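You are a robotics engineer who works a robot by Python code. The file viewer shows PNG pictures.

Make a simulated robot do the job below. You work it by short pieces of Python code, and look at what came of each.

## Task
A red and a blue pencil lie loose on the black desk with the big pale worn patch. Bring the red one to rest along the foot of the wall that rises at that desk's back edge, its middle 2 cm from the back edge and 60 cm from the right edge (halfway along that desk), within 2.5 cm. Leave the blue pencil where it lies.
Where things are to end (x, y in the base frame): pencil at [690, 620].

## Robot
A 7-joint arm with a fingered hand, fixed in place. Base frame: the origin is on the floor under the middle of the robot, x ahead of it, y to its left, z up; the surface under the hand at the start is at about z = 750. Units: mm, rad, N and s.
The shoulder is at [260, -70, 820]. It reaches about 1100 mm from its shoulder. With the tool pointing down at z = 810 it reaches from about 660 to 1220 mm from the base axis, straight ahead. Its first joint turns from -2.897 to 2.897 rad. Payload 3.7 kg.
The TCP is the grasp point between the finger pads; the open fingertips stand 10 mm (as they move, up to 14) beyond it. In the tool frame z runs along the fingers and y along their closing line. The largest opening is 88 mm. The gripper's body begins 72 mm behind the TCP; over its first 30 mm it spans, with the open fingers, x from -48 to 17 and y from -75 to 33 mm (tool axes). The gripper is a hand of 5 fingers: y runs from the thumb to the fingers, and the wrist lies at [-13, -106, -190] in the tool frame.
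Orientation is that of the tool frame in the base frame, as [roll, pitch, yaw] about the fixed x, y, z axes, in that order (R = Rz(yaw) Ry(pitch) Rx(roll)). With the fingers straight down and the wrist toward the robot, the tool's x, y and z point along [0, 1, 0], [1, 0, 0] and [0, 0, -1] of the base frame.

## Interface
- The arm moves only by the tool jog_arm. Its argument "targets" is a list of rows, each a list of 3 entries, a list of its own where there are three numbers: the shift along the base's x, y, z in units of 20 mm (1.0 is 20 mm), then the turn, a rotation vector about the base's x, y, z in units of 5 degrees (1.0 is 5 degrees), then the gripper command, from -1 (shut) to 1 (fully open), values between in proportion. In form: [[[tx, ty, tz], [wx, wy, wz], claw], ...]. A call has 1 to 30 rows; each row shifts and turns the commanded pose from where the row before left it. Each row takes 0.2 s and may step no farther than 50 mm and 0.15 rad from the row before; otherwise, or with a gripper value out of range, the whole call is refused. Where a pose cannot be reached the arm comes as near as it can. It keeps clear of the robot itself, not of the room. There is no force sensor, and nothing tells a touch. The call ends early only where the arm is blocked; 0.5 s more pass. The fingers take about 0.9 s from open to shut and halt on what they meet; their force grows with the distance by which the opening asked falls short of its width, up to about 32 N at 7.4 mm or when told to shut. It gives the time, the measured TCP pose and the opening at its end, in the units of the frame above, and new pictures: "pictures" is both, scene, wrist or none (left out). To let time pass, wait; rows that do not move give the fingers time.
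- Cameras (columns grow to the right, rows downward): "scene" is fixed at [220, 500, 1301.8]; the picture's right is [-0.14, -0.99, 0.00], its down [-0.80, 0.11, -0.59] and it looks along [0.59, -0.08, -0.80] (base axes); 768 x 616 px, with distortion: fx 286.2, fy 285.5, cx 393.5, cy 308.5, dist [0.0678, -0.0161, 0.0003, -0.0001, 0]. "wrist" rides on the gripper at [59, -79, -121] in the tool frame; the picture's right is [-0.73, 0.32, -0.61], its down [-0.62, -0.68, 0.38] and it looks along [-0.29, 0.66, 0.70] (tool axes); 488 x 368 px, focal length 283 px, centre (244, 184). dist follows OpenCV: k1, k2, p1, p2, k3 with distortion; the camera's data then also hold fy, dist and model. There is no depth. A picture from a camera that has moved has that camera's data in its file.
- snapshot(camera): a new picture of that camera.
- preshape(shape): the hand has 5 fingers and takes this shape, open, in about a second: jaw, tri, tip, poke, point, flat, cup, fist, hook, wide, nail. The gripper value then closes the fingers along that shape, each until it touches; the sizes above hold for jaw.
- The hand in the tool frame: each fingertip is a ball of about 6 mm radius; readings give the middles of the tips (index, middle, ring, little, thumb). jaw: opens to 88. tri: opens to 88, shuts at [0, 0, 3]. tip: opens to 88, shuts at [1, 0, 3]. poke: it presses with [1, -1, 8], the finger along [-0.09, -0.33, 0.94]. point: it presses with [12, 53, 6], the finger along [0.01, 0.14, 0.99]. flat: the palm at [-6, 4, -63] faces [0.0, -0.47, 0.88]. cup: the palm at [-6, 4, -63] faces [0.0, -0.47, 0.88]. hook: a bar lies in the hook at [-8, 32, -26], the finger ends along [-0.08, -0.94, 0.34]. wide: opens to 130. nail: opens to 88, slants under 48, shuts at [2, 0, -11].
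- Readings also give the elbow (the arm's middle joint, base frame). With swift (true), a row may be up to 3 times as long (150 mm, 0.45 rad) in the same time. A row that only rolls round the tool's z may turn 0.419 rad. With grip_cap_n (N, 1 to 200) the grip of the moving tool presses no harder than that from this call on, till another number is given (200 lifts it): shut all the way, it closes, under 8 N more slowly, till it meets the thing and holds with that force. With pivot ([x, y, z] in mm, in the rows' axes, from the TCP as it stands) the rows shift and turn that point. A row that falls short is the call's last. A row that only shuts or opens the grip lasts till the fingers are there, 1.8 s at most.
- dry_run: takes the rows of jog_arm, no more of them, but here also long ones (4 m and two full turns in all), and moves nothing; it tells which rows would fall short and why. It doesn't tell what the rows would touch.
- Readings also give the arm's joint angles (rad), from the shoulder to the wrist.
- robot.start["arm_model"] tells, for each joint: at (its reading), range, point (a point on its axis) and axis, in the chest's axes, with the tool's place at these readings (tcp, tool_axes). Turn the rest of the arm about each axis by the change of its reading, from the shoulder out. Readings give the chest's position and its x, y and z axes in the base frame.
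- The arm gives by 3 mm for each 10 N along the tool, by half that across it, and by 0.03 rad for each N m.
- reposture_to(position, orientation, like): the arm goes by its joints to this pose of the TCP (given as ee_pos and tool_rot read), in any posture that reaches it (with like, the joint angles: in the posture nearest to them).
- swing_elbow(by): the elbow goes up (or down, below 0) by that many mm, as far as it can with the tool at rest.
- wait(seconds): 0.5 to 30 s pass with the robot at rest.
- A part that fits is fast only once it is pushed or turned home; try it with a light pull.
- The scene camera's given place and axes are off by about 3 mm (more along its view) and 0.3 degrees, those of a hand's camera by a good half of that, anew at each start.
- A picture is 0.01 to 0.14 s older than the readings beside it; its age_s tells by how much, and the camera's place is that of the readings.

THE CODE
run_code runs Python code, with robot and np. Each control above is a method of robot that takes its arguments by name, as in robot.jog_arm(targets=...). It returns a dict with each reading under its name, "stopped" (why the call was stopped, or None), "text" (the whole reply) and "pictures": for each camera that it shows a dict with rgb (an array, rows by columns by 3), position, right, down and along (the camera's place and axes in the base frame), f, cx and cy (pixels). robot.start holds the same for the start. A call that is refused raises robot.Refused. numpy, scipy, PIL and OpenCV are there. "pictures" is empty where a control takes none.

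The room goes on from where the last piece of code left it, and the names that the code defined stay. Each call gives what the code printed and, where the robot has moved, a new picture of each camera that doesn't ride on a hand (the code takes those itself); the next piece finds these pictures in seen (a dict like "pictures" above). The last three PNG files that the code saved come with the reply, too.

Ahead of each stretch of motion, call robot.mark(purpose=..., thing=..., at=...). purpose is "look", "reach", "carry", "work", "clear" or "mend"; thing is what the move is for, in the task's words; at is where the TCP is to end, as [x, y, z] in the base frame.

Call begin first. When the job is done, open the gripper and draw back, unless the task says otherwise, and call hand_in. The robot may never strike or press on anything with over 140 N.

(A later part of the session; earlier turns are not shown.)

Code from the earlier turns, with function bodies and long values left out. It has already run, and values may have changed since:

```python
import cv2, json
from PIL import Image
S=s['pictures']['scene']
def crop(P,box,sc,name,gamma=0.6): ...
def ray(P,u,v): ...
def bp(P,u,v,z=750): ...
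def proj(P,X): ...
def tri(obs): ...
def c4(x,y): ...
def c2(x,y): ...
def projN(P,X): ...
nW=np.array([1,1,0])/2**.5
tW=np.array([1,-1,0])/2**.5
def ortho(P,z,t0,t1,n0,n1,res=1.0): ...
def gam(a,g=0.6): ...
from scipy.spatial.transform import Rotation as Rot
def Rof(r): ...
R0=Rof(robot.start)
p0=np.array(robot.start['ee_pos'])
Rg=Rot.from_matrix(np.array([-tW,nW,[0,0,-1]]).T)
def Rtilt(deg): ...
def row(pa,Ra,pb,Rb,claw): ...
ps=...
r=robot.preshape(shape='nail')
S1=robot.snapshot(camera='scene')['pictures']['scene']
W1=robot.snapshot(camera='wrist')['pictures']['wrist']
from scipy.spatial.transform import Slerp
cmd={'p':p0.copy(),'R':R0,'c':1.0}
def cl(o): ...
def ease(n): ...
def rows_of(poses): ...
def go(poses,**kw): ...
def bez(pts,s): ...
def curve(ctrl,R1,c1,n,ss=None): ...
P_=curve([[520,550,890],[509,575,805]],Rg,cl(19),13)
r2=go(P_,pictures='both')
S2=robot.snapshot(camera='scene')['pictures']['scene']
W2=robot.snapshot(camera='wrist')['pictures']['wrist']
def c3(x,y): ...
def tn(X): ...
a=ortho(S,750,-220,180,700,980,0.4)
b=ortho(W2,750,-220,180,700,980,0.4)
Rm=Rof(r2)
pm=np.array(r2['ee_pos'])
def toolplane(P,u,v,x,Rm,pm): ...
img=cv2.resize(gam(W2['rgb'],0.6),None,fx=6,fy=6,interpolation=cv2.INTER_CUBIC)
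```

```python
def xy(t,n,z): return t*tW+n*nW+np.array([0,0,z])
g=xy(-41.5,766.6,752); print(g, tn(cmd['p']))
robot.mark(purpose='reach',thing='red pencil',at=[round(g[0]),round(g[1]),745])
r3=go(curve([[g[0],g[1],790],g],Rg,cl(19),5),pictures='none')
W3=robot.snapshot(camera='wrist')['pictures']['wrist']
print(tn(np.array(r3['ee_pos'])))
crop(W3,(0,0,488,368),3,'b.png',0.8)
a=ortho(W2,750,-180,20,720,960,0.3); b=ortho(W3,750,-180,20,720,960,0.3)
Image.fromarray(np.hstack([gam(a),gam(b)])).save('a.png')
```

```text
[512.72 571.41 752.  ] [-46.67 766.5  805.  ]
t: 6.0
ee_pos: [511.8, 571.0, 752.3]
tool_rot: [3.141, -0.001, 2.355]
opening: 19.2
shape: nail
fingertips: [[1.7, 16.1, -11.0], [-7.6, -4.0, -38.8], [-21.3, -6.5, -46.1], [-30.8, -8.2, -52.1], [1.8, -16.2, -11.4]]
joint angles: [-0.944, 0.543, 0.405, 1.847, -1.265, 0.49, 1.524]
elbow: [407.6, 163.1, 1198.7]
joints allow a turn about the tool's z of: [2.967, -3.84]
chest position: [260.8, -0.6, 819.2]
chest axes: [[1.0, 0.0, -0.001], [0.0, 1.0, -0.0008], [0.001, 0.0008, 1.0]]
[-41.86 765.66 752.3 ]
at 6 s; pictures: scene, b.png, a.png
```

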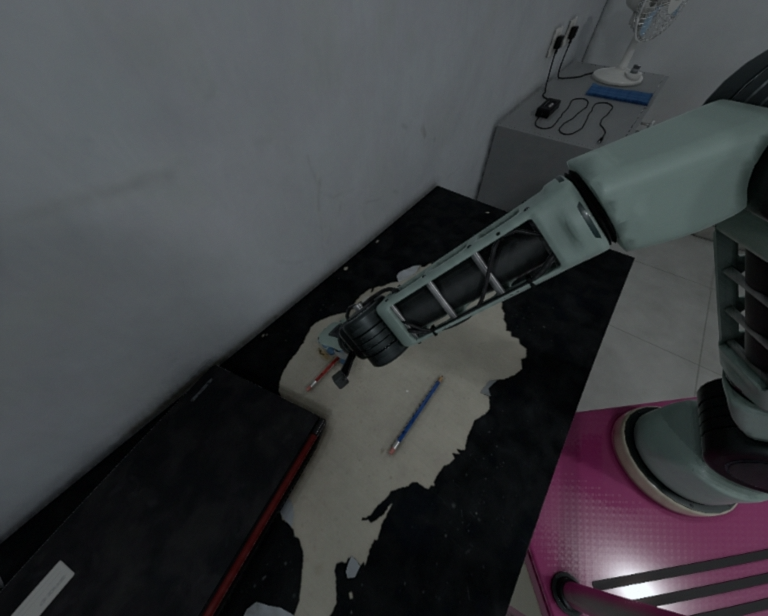

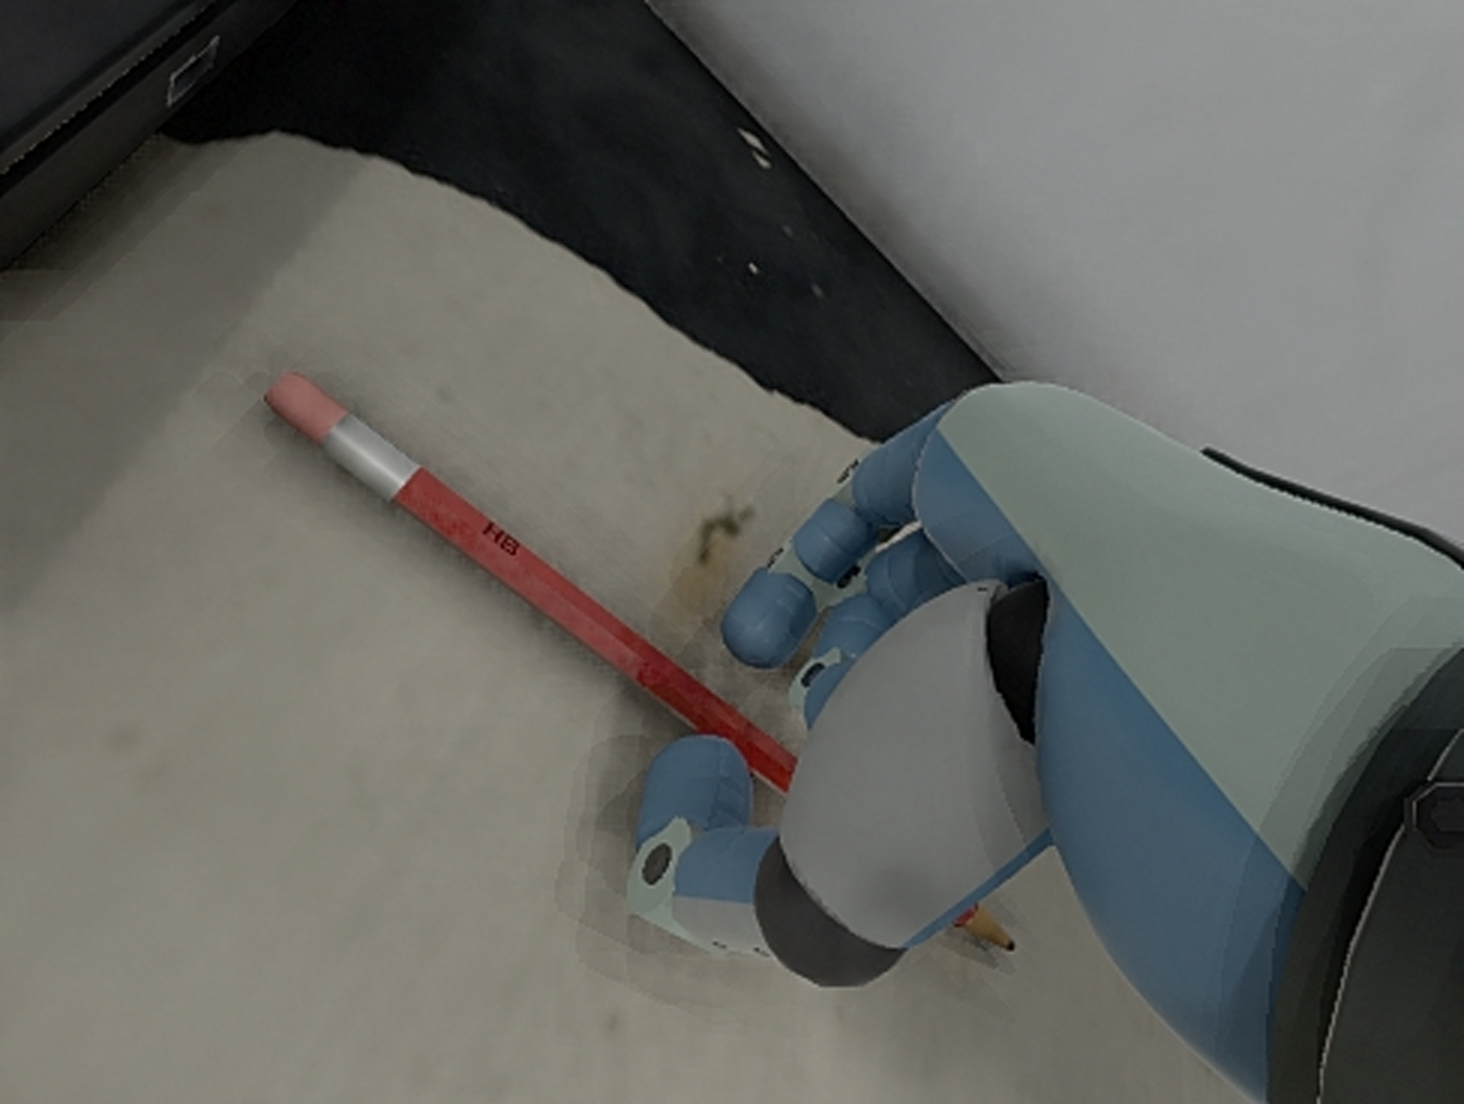

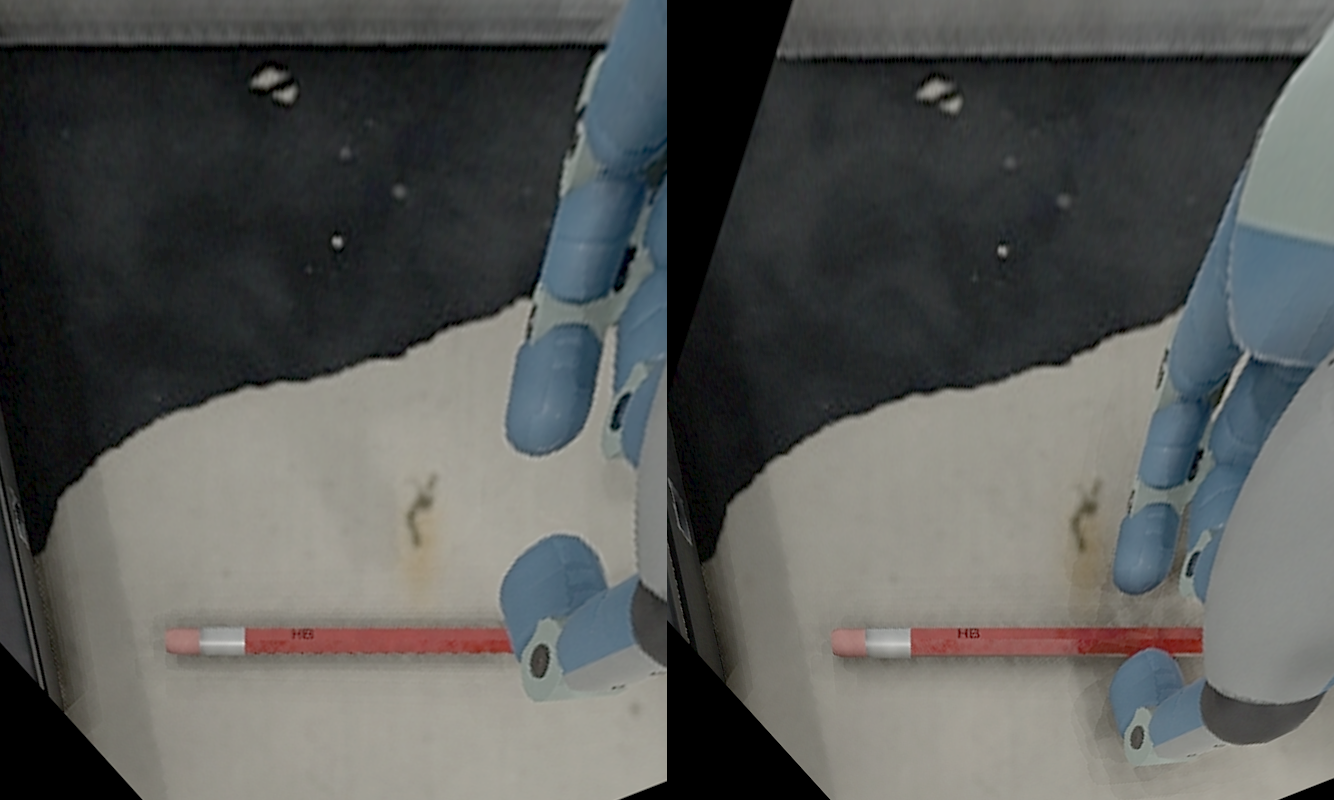

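```python
prs={'ferrule':((350,619),(407,483)),'eraser':((290,580),(336,429)),'HB':((423,659),(501,538)),'speck':((662,387),(754,268)),'chip':((671,266),(751,140)),'stain':((600,652),(703,555)),'spot':((127,832),(124,737)),'spot2':((502,1037),(612,1021))}
for k,(a,b) in prs.items():
    X,e=tri([(W2,*c3(*a)),(W3,*c3(*b))]); print(k,tn(X),e)
for z in (751.5,753.6):
    print([tn(bp(W3,*c3(*p),z)) for p in [(275,385),(407,483),(780,762),(1013,947)]])
Rm=Rof(r3); pm=np.array(r3['ee_pos'])
print([tn(pm+Rm.apply(f)) for f in r3['fingertips']])
```

```text
ferrule [-106.42  768.41  748.8 ] [0.5, 0.5]
eraser [-119.93  767.64  749.6 ] [0.1, 0.1]
HB [-89.52 769.33 751.3 ] [0.3, 0.3]
speck [-78.28 893.15 745.  ] [0.0, 0.0]
chip [-99.84 945.97 743.3 ] [0.6, 0.6]
stain [-53.6  801.72 744.4 ] [0.2, 0.2]
spot [-111.65  716.51  743.2 ] [0.1, 0.1]
spot2 [-31.11 717.71 741.1 ] [0.1, 0.1]
[array([-130.16,  765.97,  751.5 ]), array([-106.75,  766.45,  751.5 ]), array([-23.91, 767.8 , 751.5 ]), array([ 45.65, 766.79, 751.5 ])]
[array([-129.65,  764.6 ,  753.6 ]), array([-106.66,  765.08,  753.6 ]), array([-25.24, 766.4 , 753.6 ]), array([ 43.11, 765.41, 753.6 ])]
[array([-43.53, 781.75, 763.31]), array([-34.23, 761.62, 791.09]), array([-20.52, 759.1 , 798.37]), array([-11.02, 757.39, 804.36]), array([-43.67, 749.45, 763.69])]
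at 6 s; pictures: none, as the robot has not moved
```

```python
g=xy(-40.8,769.3,739.3)
robot.mark(purpose='reach',thing='red pencil',at=[round(x) for x in g])
r4=go([(xy(-41,768.8,747),Rg,cl(19)),(xy(-40.8,769.3,742),Rg,cl(19)),(g,Rg,cl(19))],pictures='none')
W4=robot.snapshot(camera='wrist')['pictures']['wrist']
print(tn(np.array(r4['ee_pos'])))
crop(W4,(0,0,488,368),3,'b.png',0.8)
```

```text
t: 7.0
ee_pos: [515.0, 573.0, 744.0]
tool_rot: [3.137, -0.003, 2.352]
opening: 20.3
shape: nail
fingertips: [[2.2, 15.3, -11.8], [-7.6, -4.0, -38.8], [-21.3, -6.5, -46.1], [-30.8, -8.2, -52.1], [1.9, -14.9, -11.9]]
joint angles: [-0.955, 0.557, 0.386, 1.845, -1.295, 0.478, 1.555]
elbow: [409.0, 165.1, 1195.8]
joints allow a turn about the tool's z of: [2.967, -4.014]
chest position: [260.6, -0.9, 819.3]
chest axes: [[1.0, 0.0, -0.0008], [0.0, 1.0, -0.0004], [0.0008, 0.0004, 1.0]]
[-41.01 769.33 744.  ]
at 7 s; pictures: scene, b.png
```

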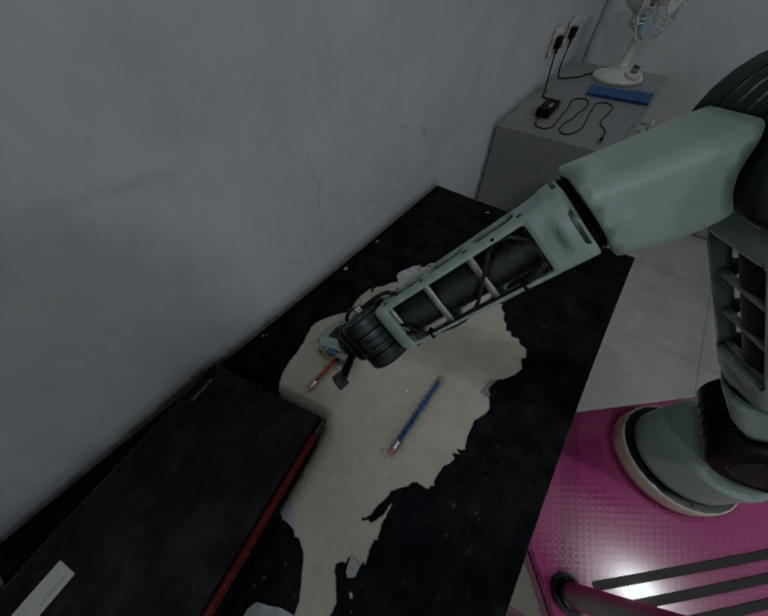

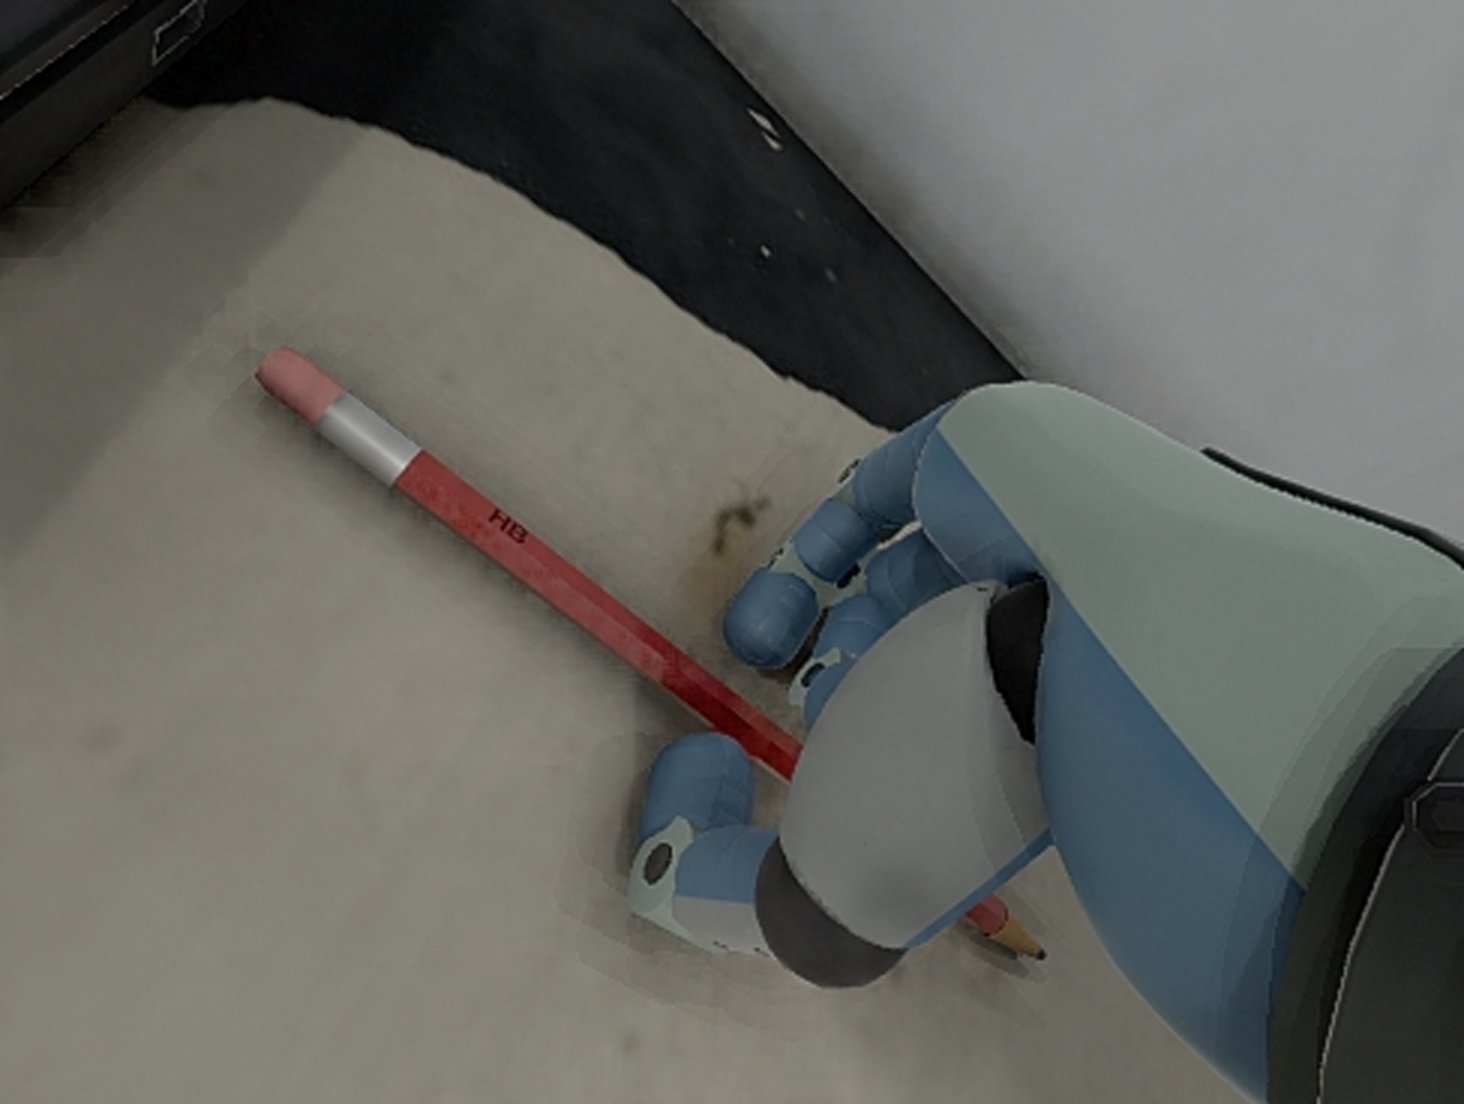

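```python
g=xy(-40.8,769.3,743.3)
robot.mark(purpose='reach',thing='red pencil',at=[round(x) for x in g])
r5=go([(g,Rg,cl(19)),(g,Rg,-1)],grip_cap_n=5,pictures='none')
W5=robot.snapshot(camera='wrist')['pictures']['wrist']
print(tn(np.array(r5['ee_pos'])))
crop(W5,(0,0,488,368),3,'b.png',0.8)
```

```text
t: 7.9
ee_pos: [514.6, 572.3, 745.1]
tool_rot: [3.139, -0.002, 2.352]
opening: 10.3
shape: nail
fingertips: [[3.4, 9.7, -10.8], [-7.6, -4.0, -38.8], [-21.3, -6.5, -46.1], [-30.8, -8.2, -52.1], [2.7, -11.0, -12.2]]
joint angles: [-0.953, 0.555, 0.389, 1.845, -1.288, 0.48, 1.548]
elbow: [407.7, 167.7, 1197.9]
joints allow a turn about the tool's z of: [2.967, -3.84]
chest position: [260.7, -0.7, 819.2]
chest axes: [[1.0, 0.0, -0.0009], [0.0, 1.0, -0.0006], [0.0009, 0.0006, 1.0]]
[-40.8  768.55 745.1 ]
at 8 s; pictures: scene, b.png
```

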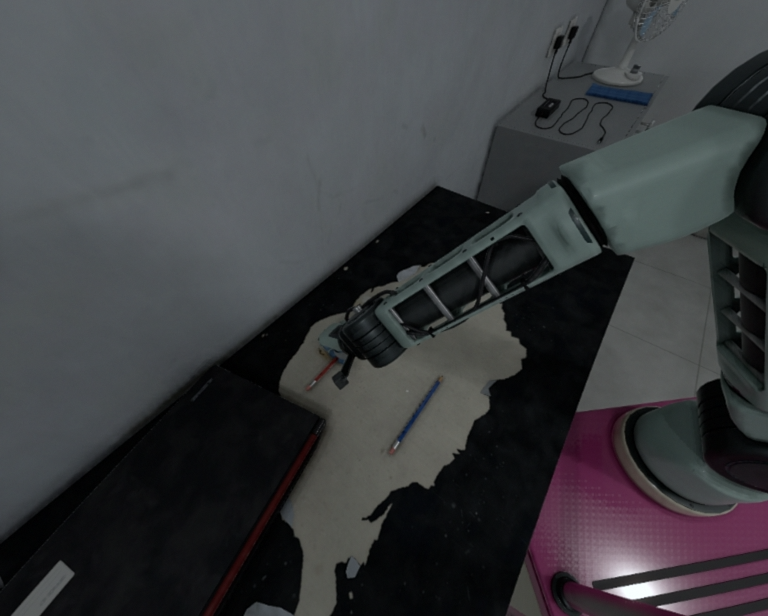

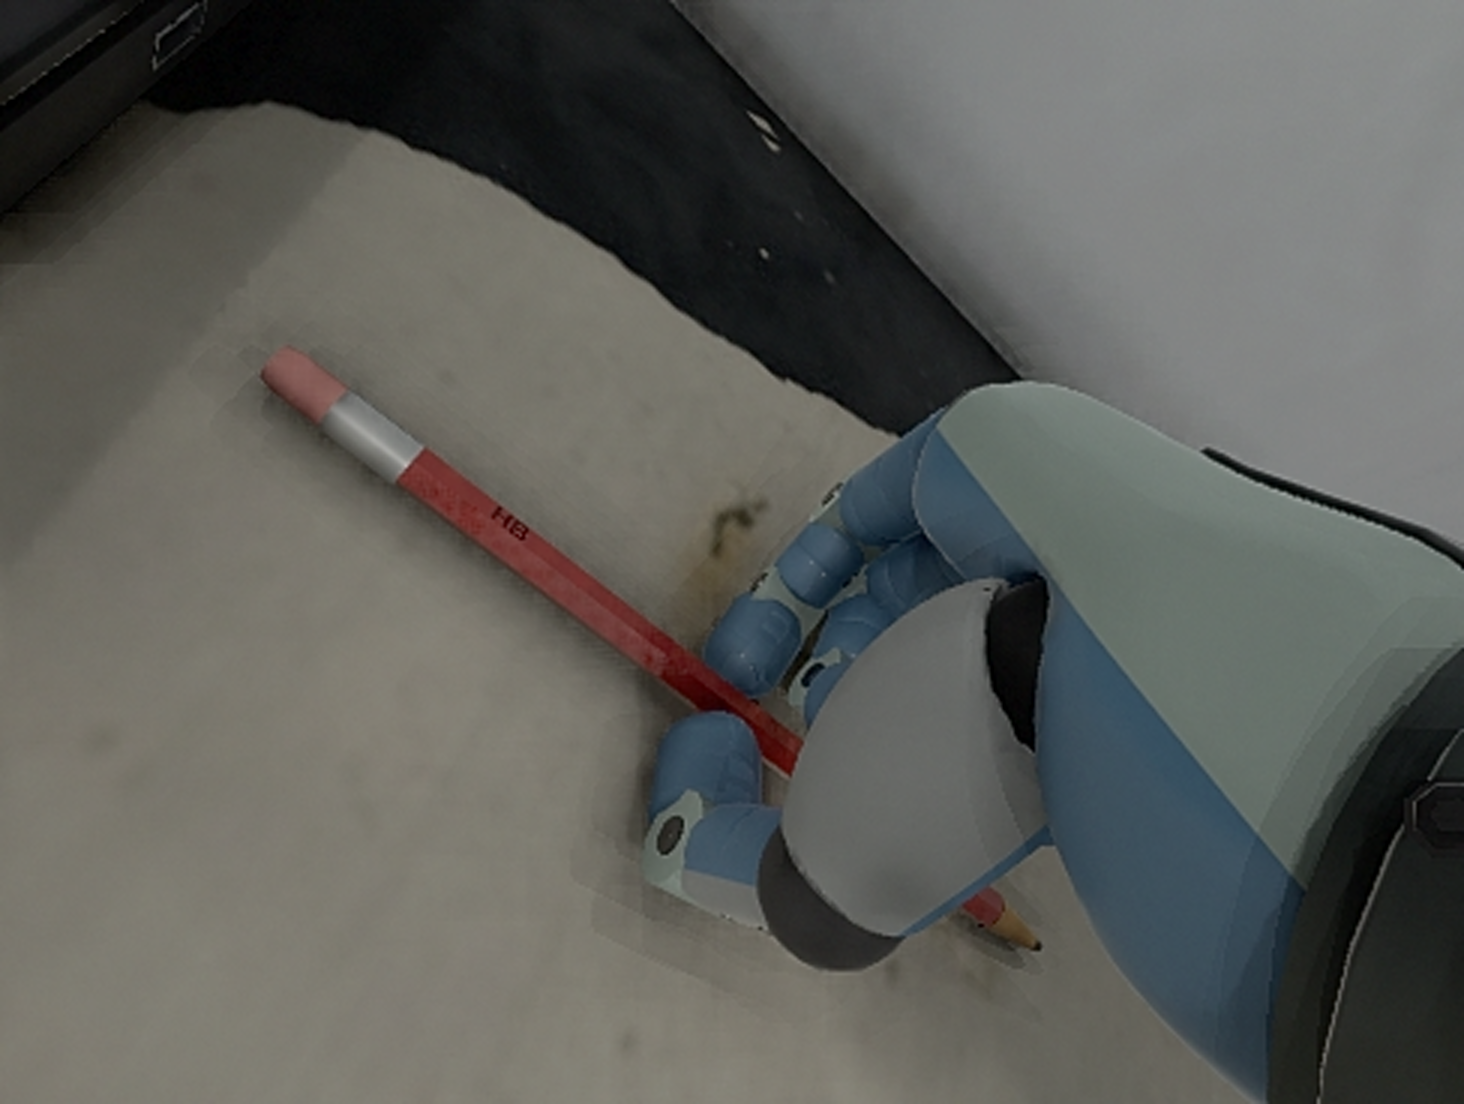

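```python
robot.mark(purpose='carry',thing='red pencil',at=[515,573,772])
r6=go([(xy(-40.8,769.3,z),Rg,-1) for z in (748,756,764,772)],pictures='none')
W6=robot.snapshot(camera='wrist')['pictures']['wrist']
S6=robot.snapshot(camera='scene')['pictures']['scene']
print(tn(np.array(r6['ee_pos'])))
crop(W6,(0,0,488,368),3,'b.png',0.8)
crop(S6,(270,290,400,420),7,'a.png')
```

```text
t: 9.2
ee_pos: [513.9, 571.8, 774.4]
tool_rot: [3.141, -0.002, 2.351]
opening: 0.0
shape: nail
fingertips: [[3.3, 2.4, -9.3], [-6.7, -2.9, -40.5], [-20.8, -6.2, -47.0], [-30.8, -8.2, -52.1], [1.8, -6.4, -11.4]]
joint angles: [-0.92, 0.52, 0.435, 1.826, -1.196, 0.515, 1.443]
elbow: [404.3, 150.5, 1205.8]
joints allow a turn about the tool's z of: [2.967, -3.84]
chest position: [260.8, -0.6, 819.2]
chest axes: [[1.0, 0.0, -0.0009], [0.0, 1.0, -0.0007], [0.0009, 0.0007, 1.0]]
[-40.94 767.71 774.4 ]
at 9 s; pictures: scene, b.png, a.png
```

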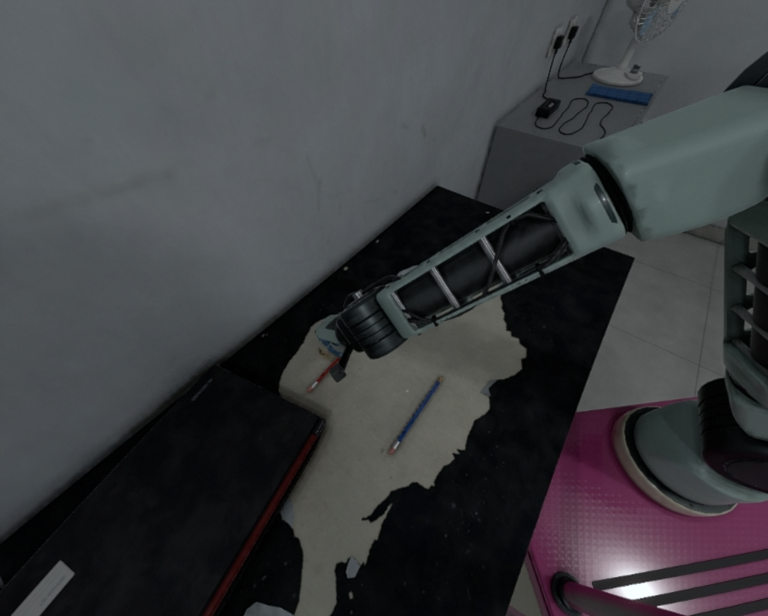

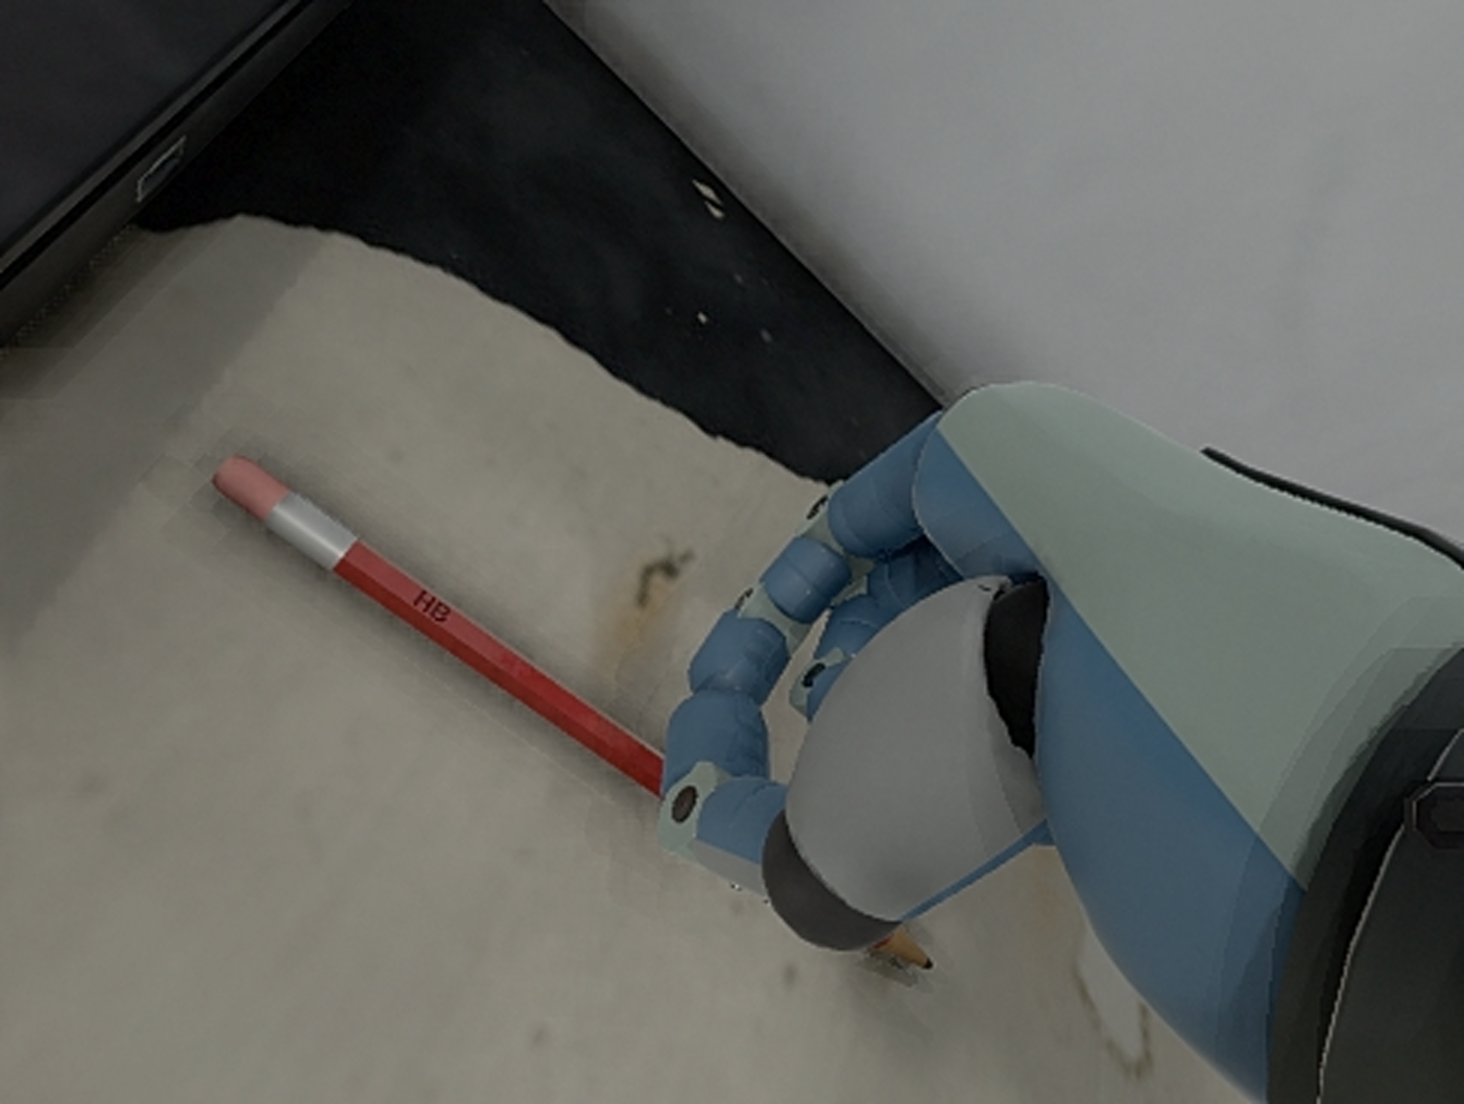

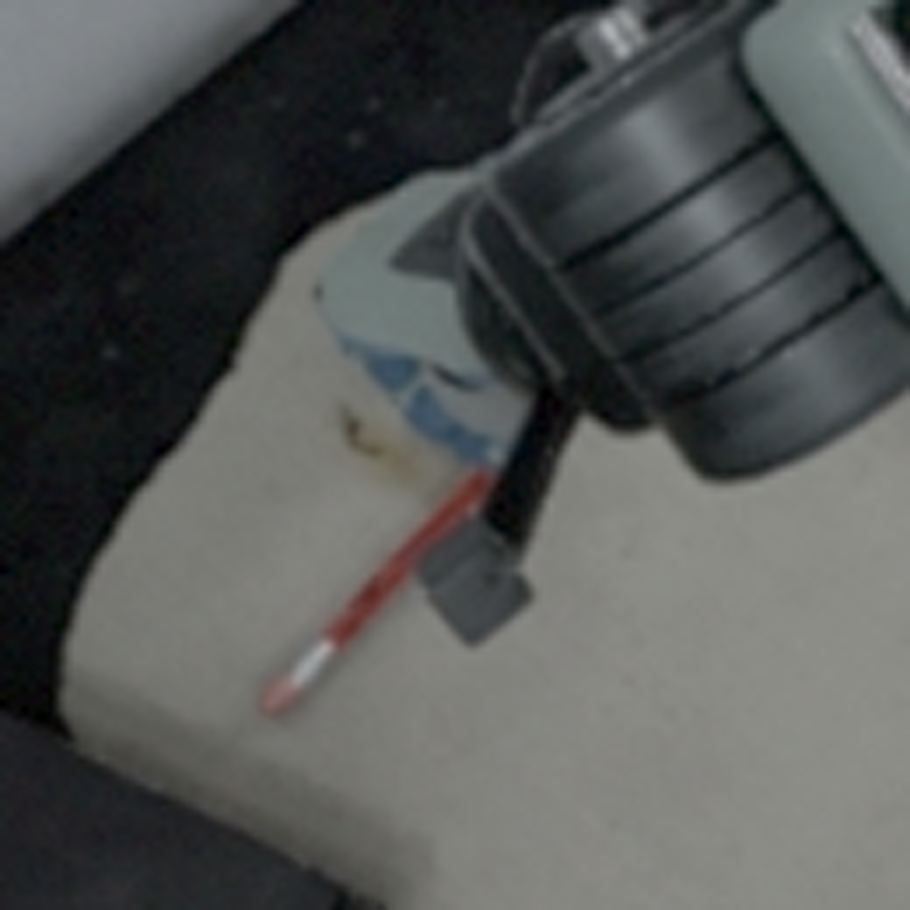

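```python
def z8(P,r,name=None):
    img=cv2.resize(gam(P['rgb'][170:300,190:300],0.55),None,fx=6,fy=6,interpolation=cv2.INTER_CUBIC)
    Rm=Rof(r); pm=np.array(r['ee_pos'])
    for f in (r['fingertips'][0],r['fingertips'][4]):
        X=pm+Rm.apply(f); q=(proj(P,X)-[190,170]+.5)*6; d=(X-P['position'])@P['along']
        cv2.circle(img,tuple(int(x) for x in q),int(6*P['f']/d*6),(255,255,0),1)
    return img
Image.fromarray(np.hstack([z8(W4,r4),z8(W5,r5),z8(W6,r6)])).save('a.png')
def pencil_line(P,z):
    a=P['rgb'].astype(float); m=(a[...,0]>1.6*a[...,1])&(a[...,0]>1.6*a[...,2])&(a[...,0]>35)
    vs,us=np.nonzero(m); X=np.array([tn(bp(P,u,v,z)) for u,v in zip(us,vs)])
    k=(X[:,0]>-100)&(X[:,0]<-62)
    c=np.polyfit(X[k,0],X[k,1],1); return c,X
for nm,P in (('W2',W2),('W3',W3),('W4',W4),('W5',W5),('W6',W6)):
    print(nm,[ (z,round(np.polyval(pencil_line(P,z)[0],-80),2)) for z in (748,750,752,754)])
for nm,P,e,t in (('W3',W3,(275,385),(1013,947)),('W4',W4,(268,361),(1044,956)),('W5',W5,(273,361),(1040,946)),('W6',W6,(224,469),(931,965))):
    print(nm,tn(bp(P,*c3(*e),751.5)),tn(bp(P,*c3(*t),751.5)))
print(tri([(W2,*c3(662,387)),(W4,*c3(766,251)),(W6,*c3(703,318)),(W3,*c3(754,268))]))
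print(tri([(W2,*c3(502,1037)),(W4,*c3(630,1042)),(W6,*c3(539,1036)),(W3,*c3(612,1021))]))
```

```text
W2 [(748, np.float64(768.73)), (750, np.float64(767.82)), (752, np.float64(766.91)), (754, np.float64(766.0))]
W3 [(748, np.float64(768.87)), (750, np.float64(767.57)), (752, np.float64(766.26)), (754, np.float64(764.94))]
W4 [(748, np.float64(769.72)), (750, np.float64(768.35)), (752, np.float64(766.98)), (754, np.float64(765.62))]
W5 [(748, np.float64(770.56)), (750, np.float64(769.18)), (752, np.float64(767.81)), (754, np.float64(766.45))]
W6 [(748, np.float64(765.13)), (750, np.float64(764.08)), (752, np.float64(763.04)), (754, np.float64(762.0))]
W3 [-130.16  765.97  751.5 ] [ 45.65 766.79 751.5 ]
W4 [-129.4   766.78  751.5 ] [ 49.61 767.65 751.5 ]
W5 [-129.06  767.43  751.5 ] [ 47.   769.38 751.5 ]
W6 [-127.8   762.97  751.5 ] [ 48.85 765.75 751.5 ]
(array([573.9, 684. , 748.1]), [1.0, 0.9, 1.5, 1.1])
(array([482.8, 529.8, 747.9]), [0.8, 0.8, 1.4, 1.4])
at 9 s; pictures: a.png
```

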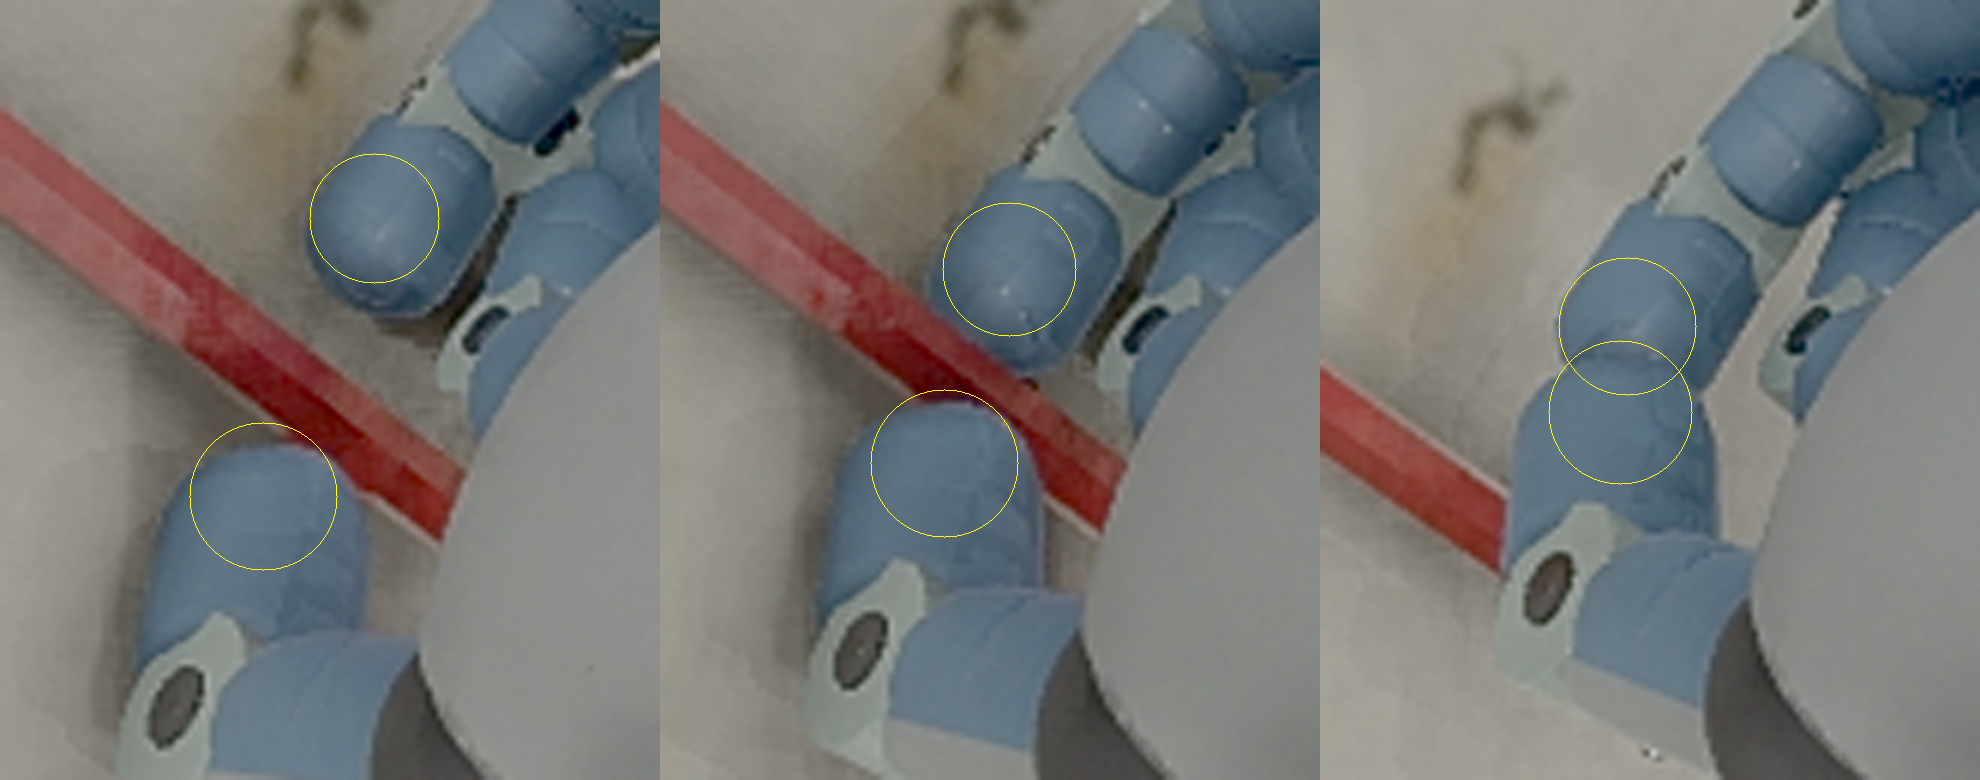

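```python
Rg2=Rot.from_rotvec([0,0,np.radians(0.8)])*Rtilt(3)
g=xy(-40,765.5,742.0)
robot.mark(purpose='mend',thing='red pencil',at=[round(x) for x in g])
r7=go([(xy(-40.5,767.5,769),Rtilt(1.5),cl(19)),(xy(-40,765.8,761),Rg2,cl(19)),(xy(-40,765.5,752),Rg2,cl(19)),(xy(-40,765.5,745),Rg2,cl(19)),(g,Rg2,cl(19)),(g,Rg2,cl(19)),(g,Rg2,-1),(g,Rg2,-1),(g,Rg2,-1)],grip_cap_n=5,pictures='none')
W7=robot.snapshot(camera='wrist')['pictures']['wrist']
print(tn(np.array(r7['ee_pos'])))
crop(W7,(0,0,488,368),3,'b.png',0.8)
Image.fromarray(np.hstack([z8(W5,r5),z8(W7,r7)])).save('a.png')
```

```text
t: 11.6
ee_pos: [512.7, 568.3, 744.8]
tool_rot: [3.088, -0.006, 2.37]
opening: 5.2
shape: nail
fingertips: [[2.5, 5.9, -11.1], [-7.7, -4.0, -41.0], [-20.8, -6.2, -47.0], [-31.5, -7.3, -53.0], [2.3, -11.1, -12.4]]
joint angles: [-0.997, 0.532, 0.328, 1.89, -1.438, 0.435, 1.702]
elbow: [395.7, 165.0, 1198.6]
joints allow a turn about the tool's z of: [3.142, -4.014]
chest position: [260.7, -0.7, 819.2]
chest axes: [[1.0, 0.0, -0.0009], [0.0, 1.0, -0.0006], [0.0009, 0.0006, 1.0]]
[-39.32 764.38 744.8 ]
at 12 s; pictures: scene, b.png, a.png
```

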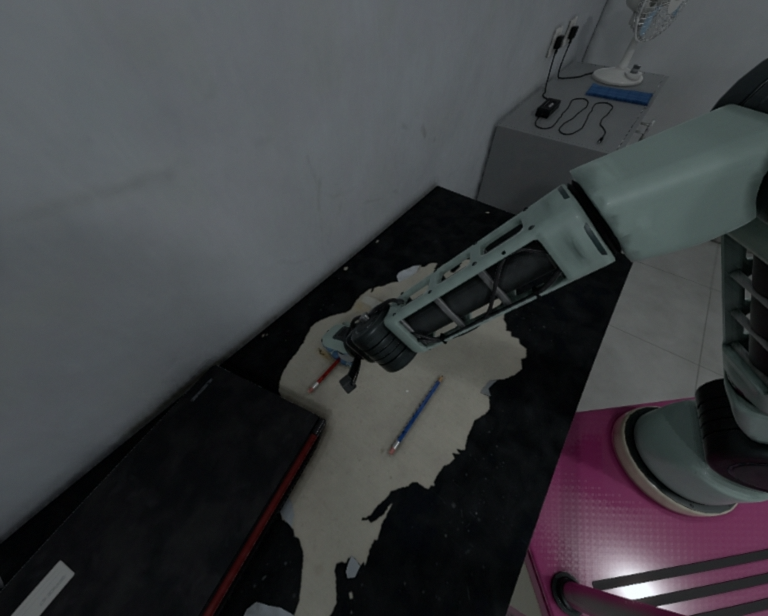

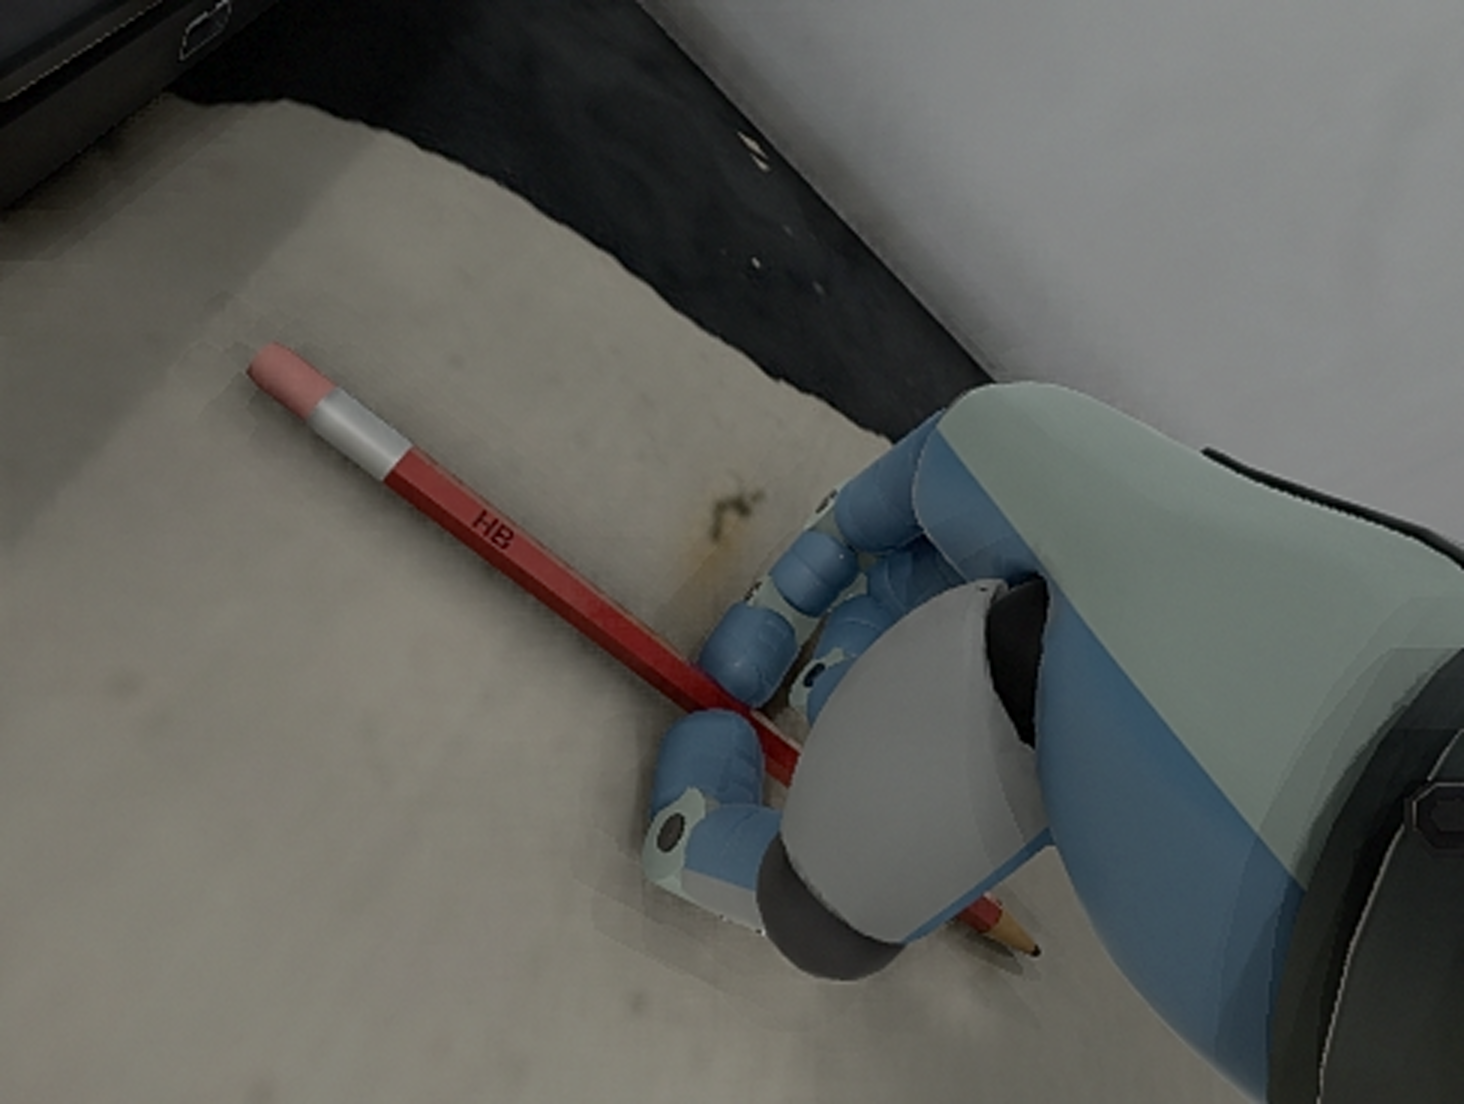

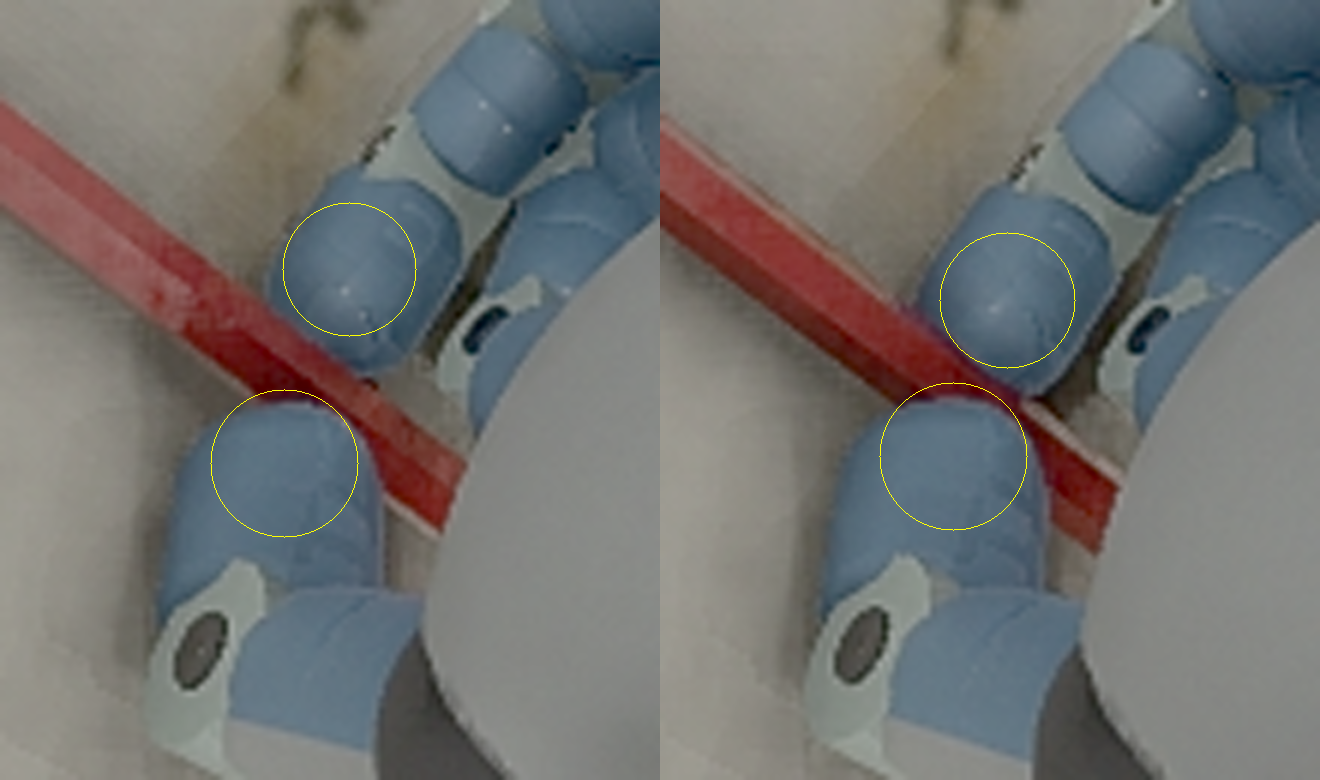

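```python
robot.mark(purpose='carry',thing='red pencil',at=[513,569,768])
r8=go([(xy(-40,765.5,z),Rg2,-1) for z in (745,748,753,760,768)],pictures='none')
W8=robot.snapshot(camera='wrist')['pictures']['wrist']
S8=robot.snapshot(camera='scene')['pictures']['scene']
print(tn(np.array(r8['ee_pos'])))
crop(W8,(0,0,488,368),3,'b.png',0.8)
crop(S8,(270,290,400,420),7,'a.png')
```

```text
t: 12.9
ee_pos: [512.7, 568.7, 769.3]
tool_rot: [3.089, -0.007, 2.37]
opening: 0.8
shape: nail
fingertips: [[3.7, 4.5, -11.0], [-7.0, -3.4, -48.3], [-20.9, -4.9, -52.4], [-31.0, -4.4, -57.9], [2.1, -10.0, -10.4]]
joint angles: [-0.969, 0.503, 0.365, 1.871, -1.337, 0.456, 1.588]
elbow: [394.4, 153.3, 1208.0]
joints allow a turn about the tool's z of: [3.142, -4.014]
chest position: [260.7, -0.7, 819.2]
chest axes: [[1.0, 0.0, -0.0009], [0.0, 1.0, -0.0007], [0.0009, 0.0007, 1.0]]
[-39.6  764.67 769.3 ]
at 13 s; pictures: scene, b.png, a.png
```

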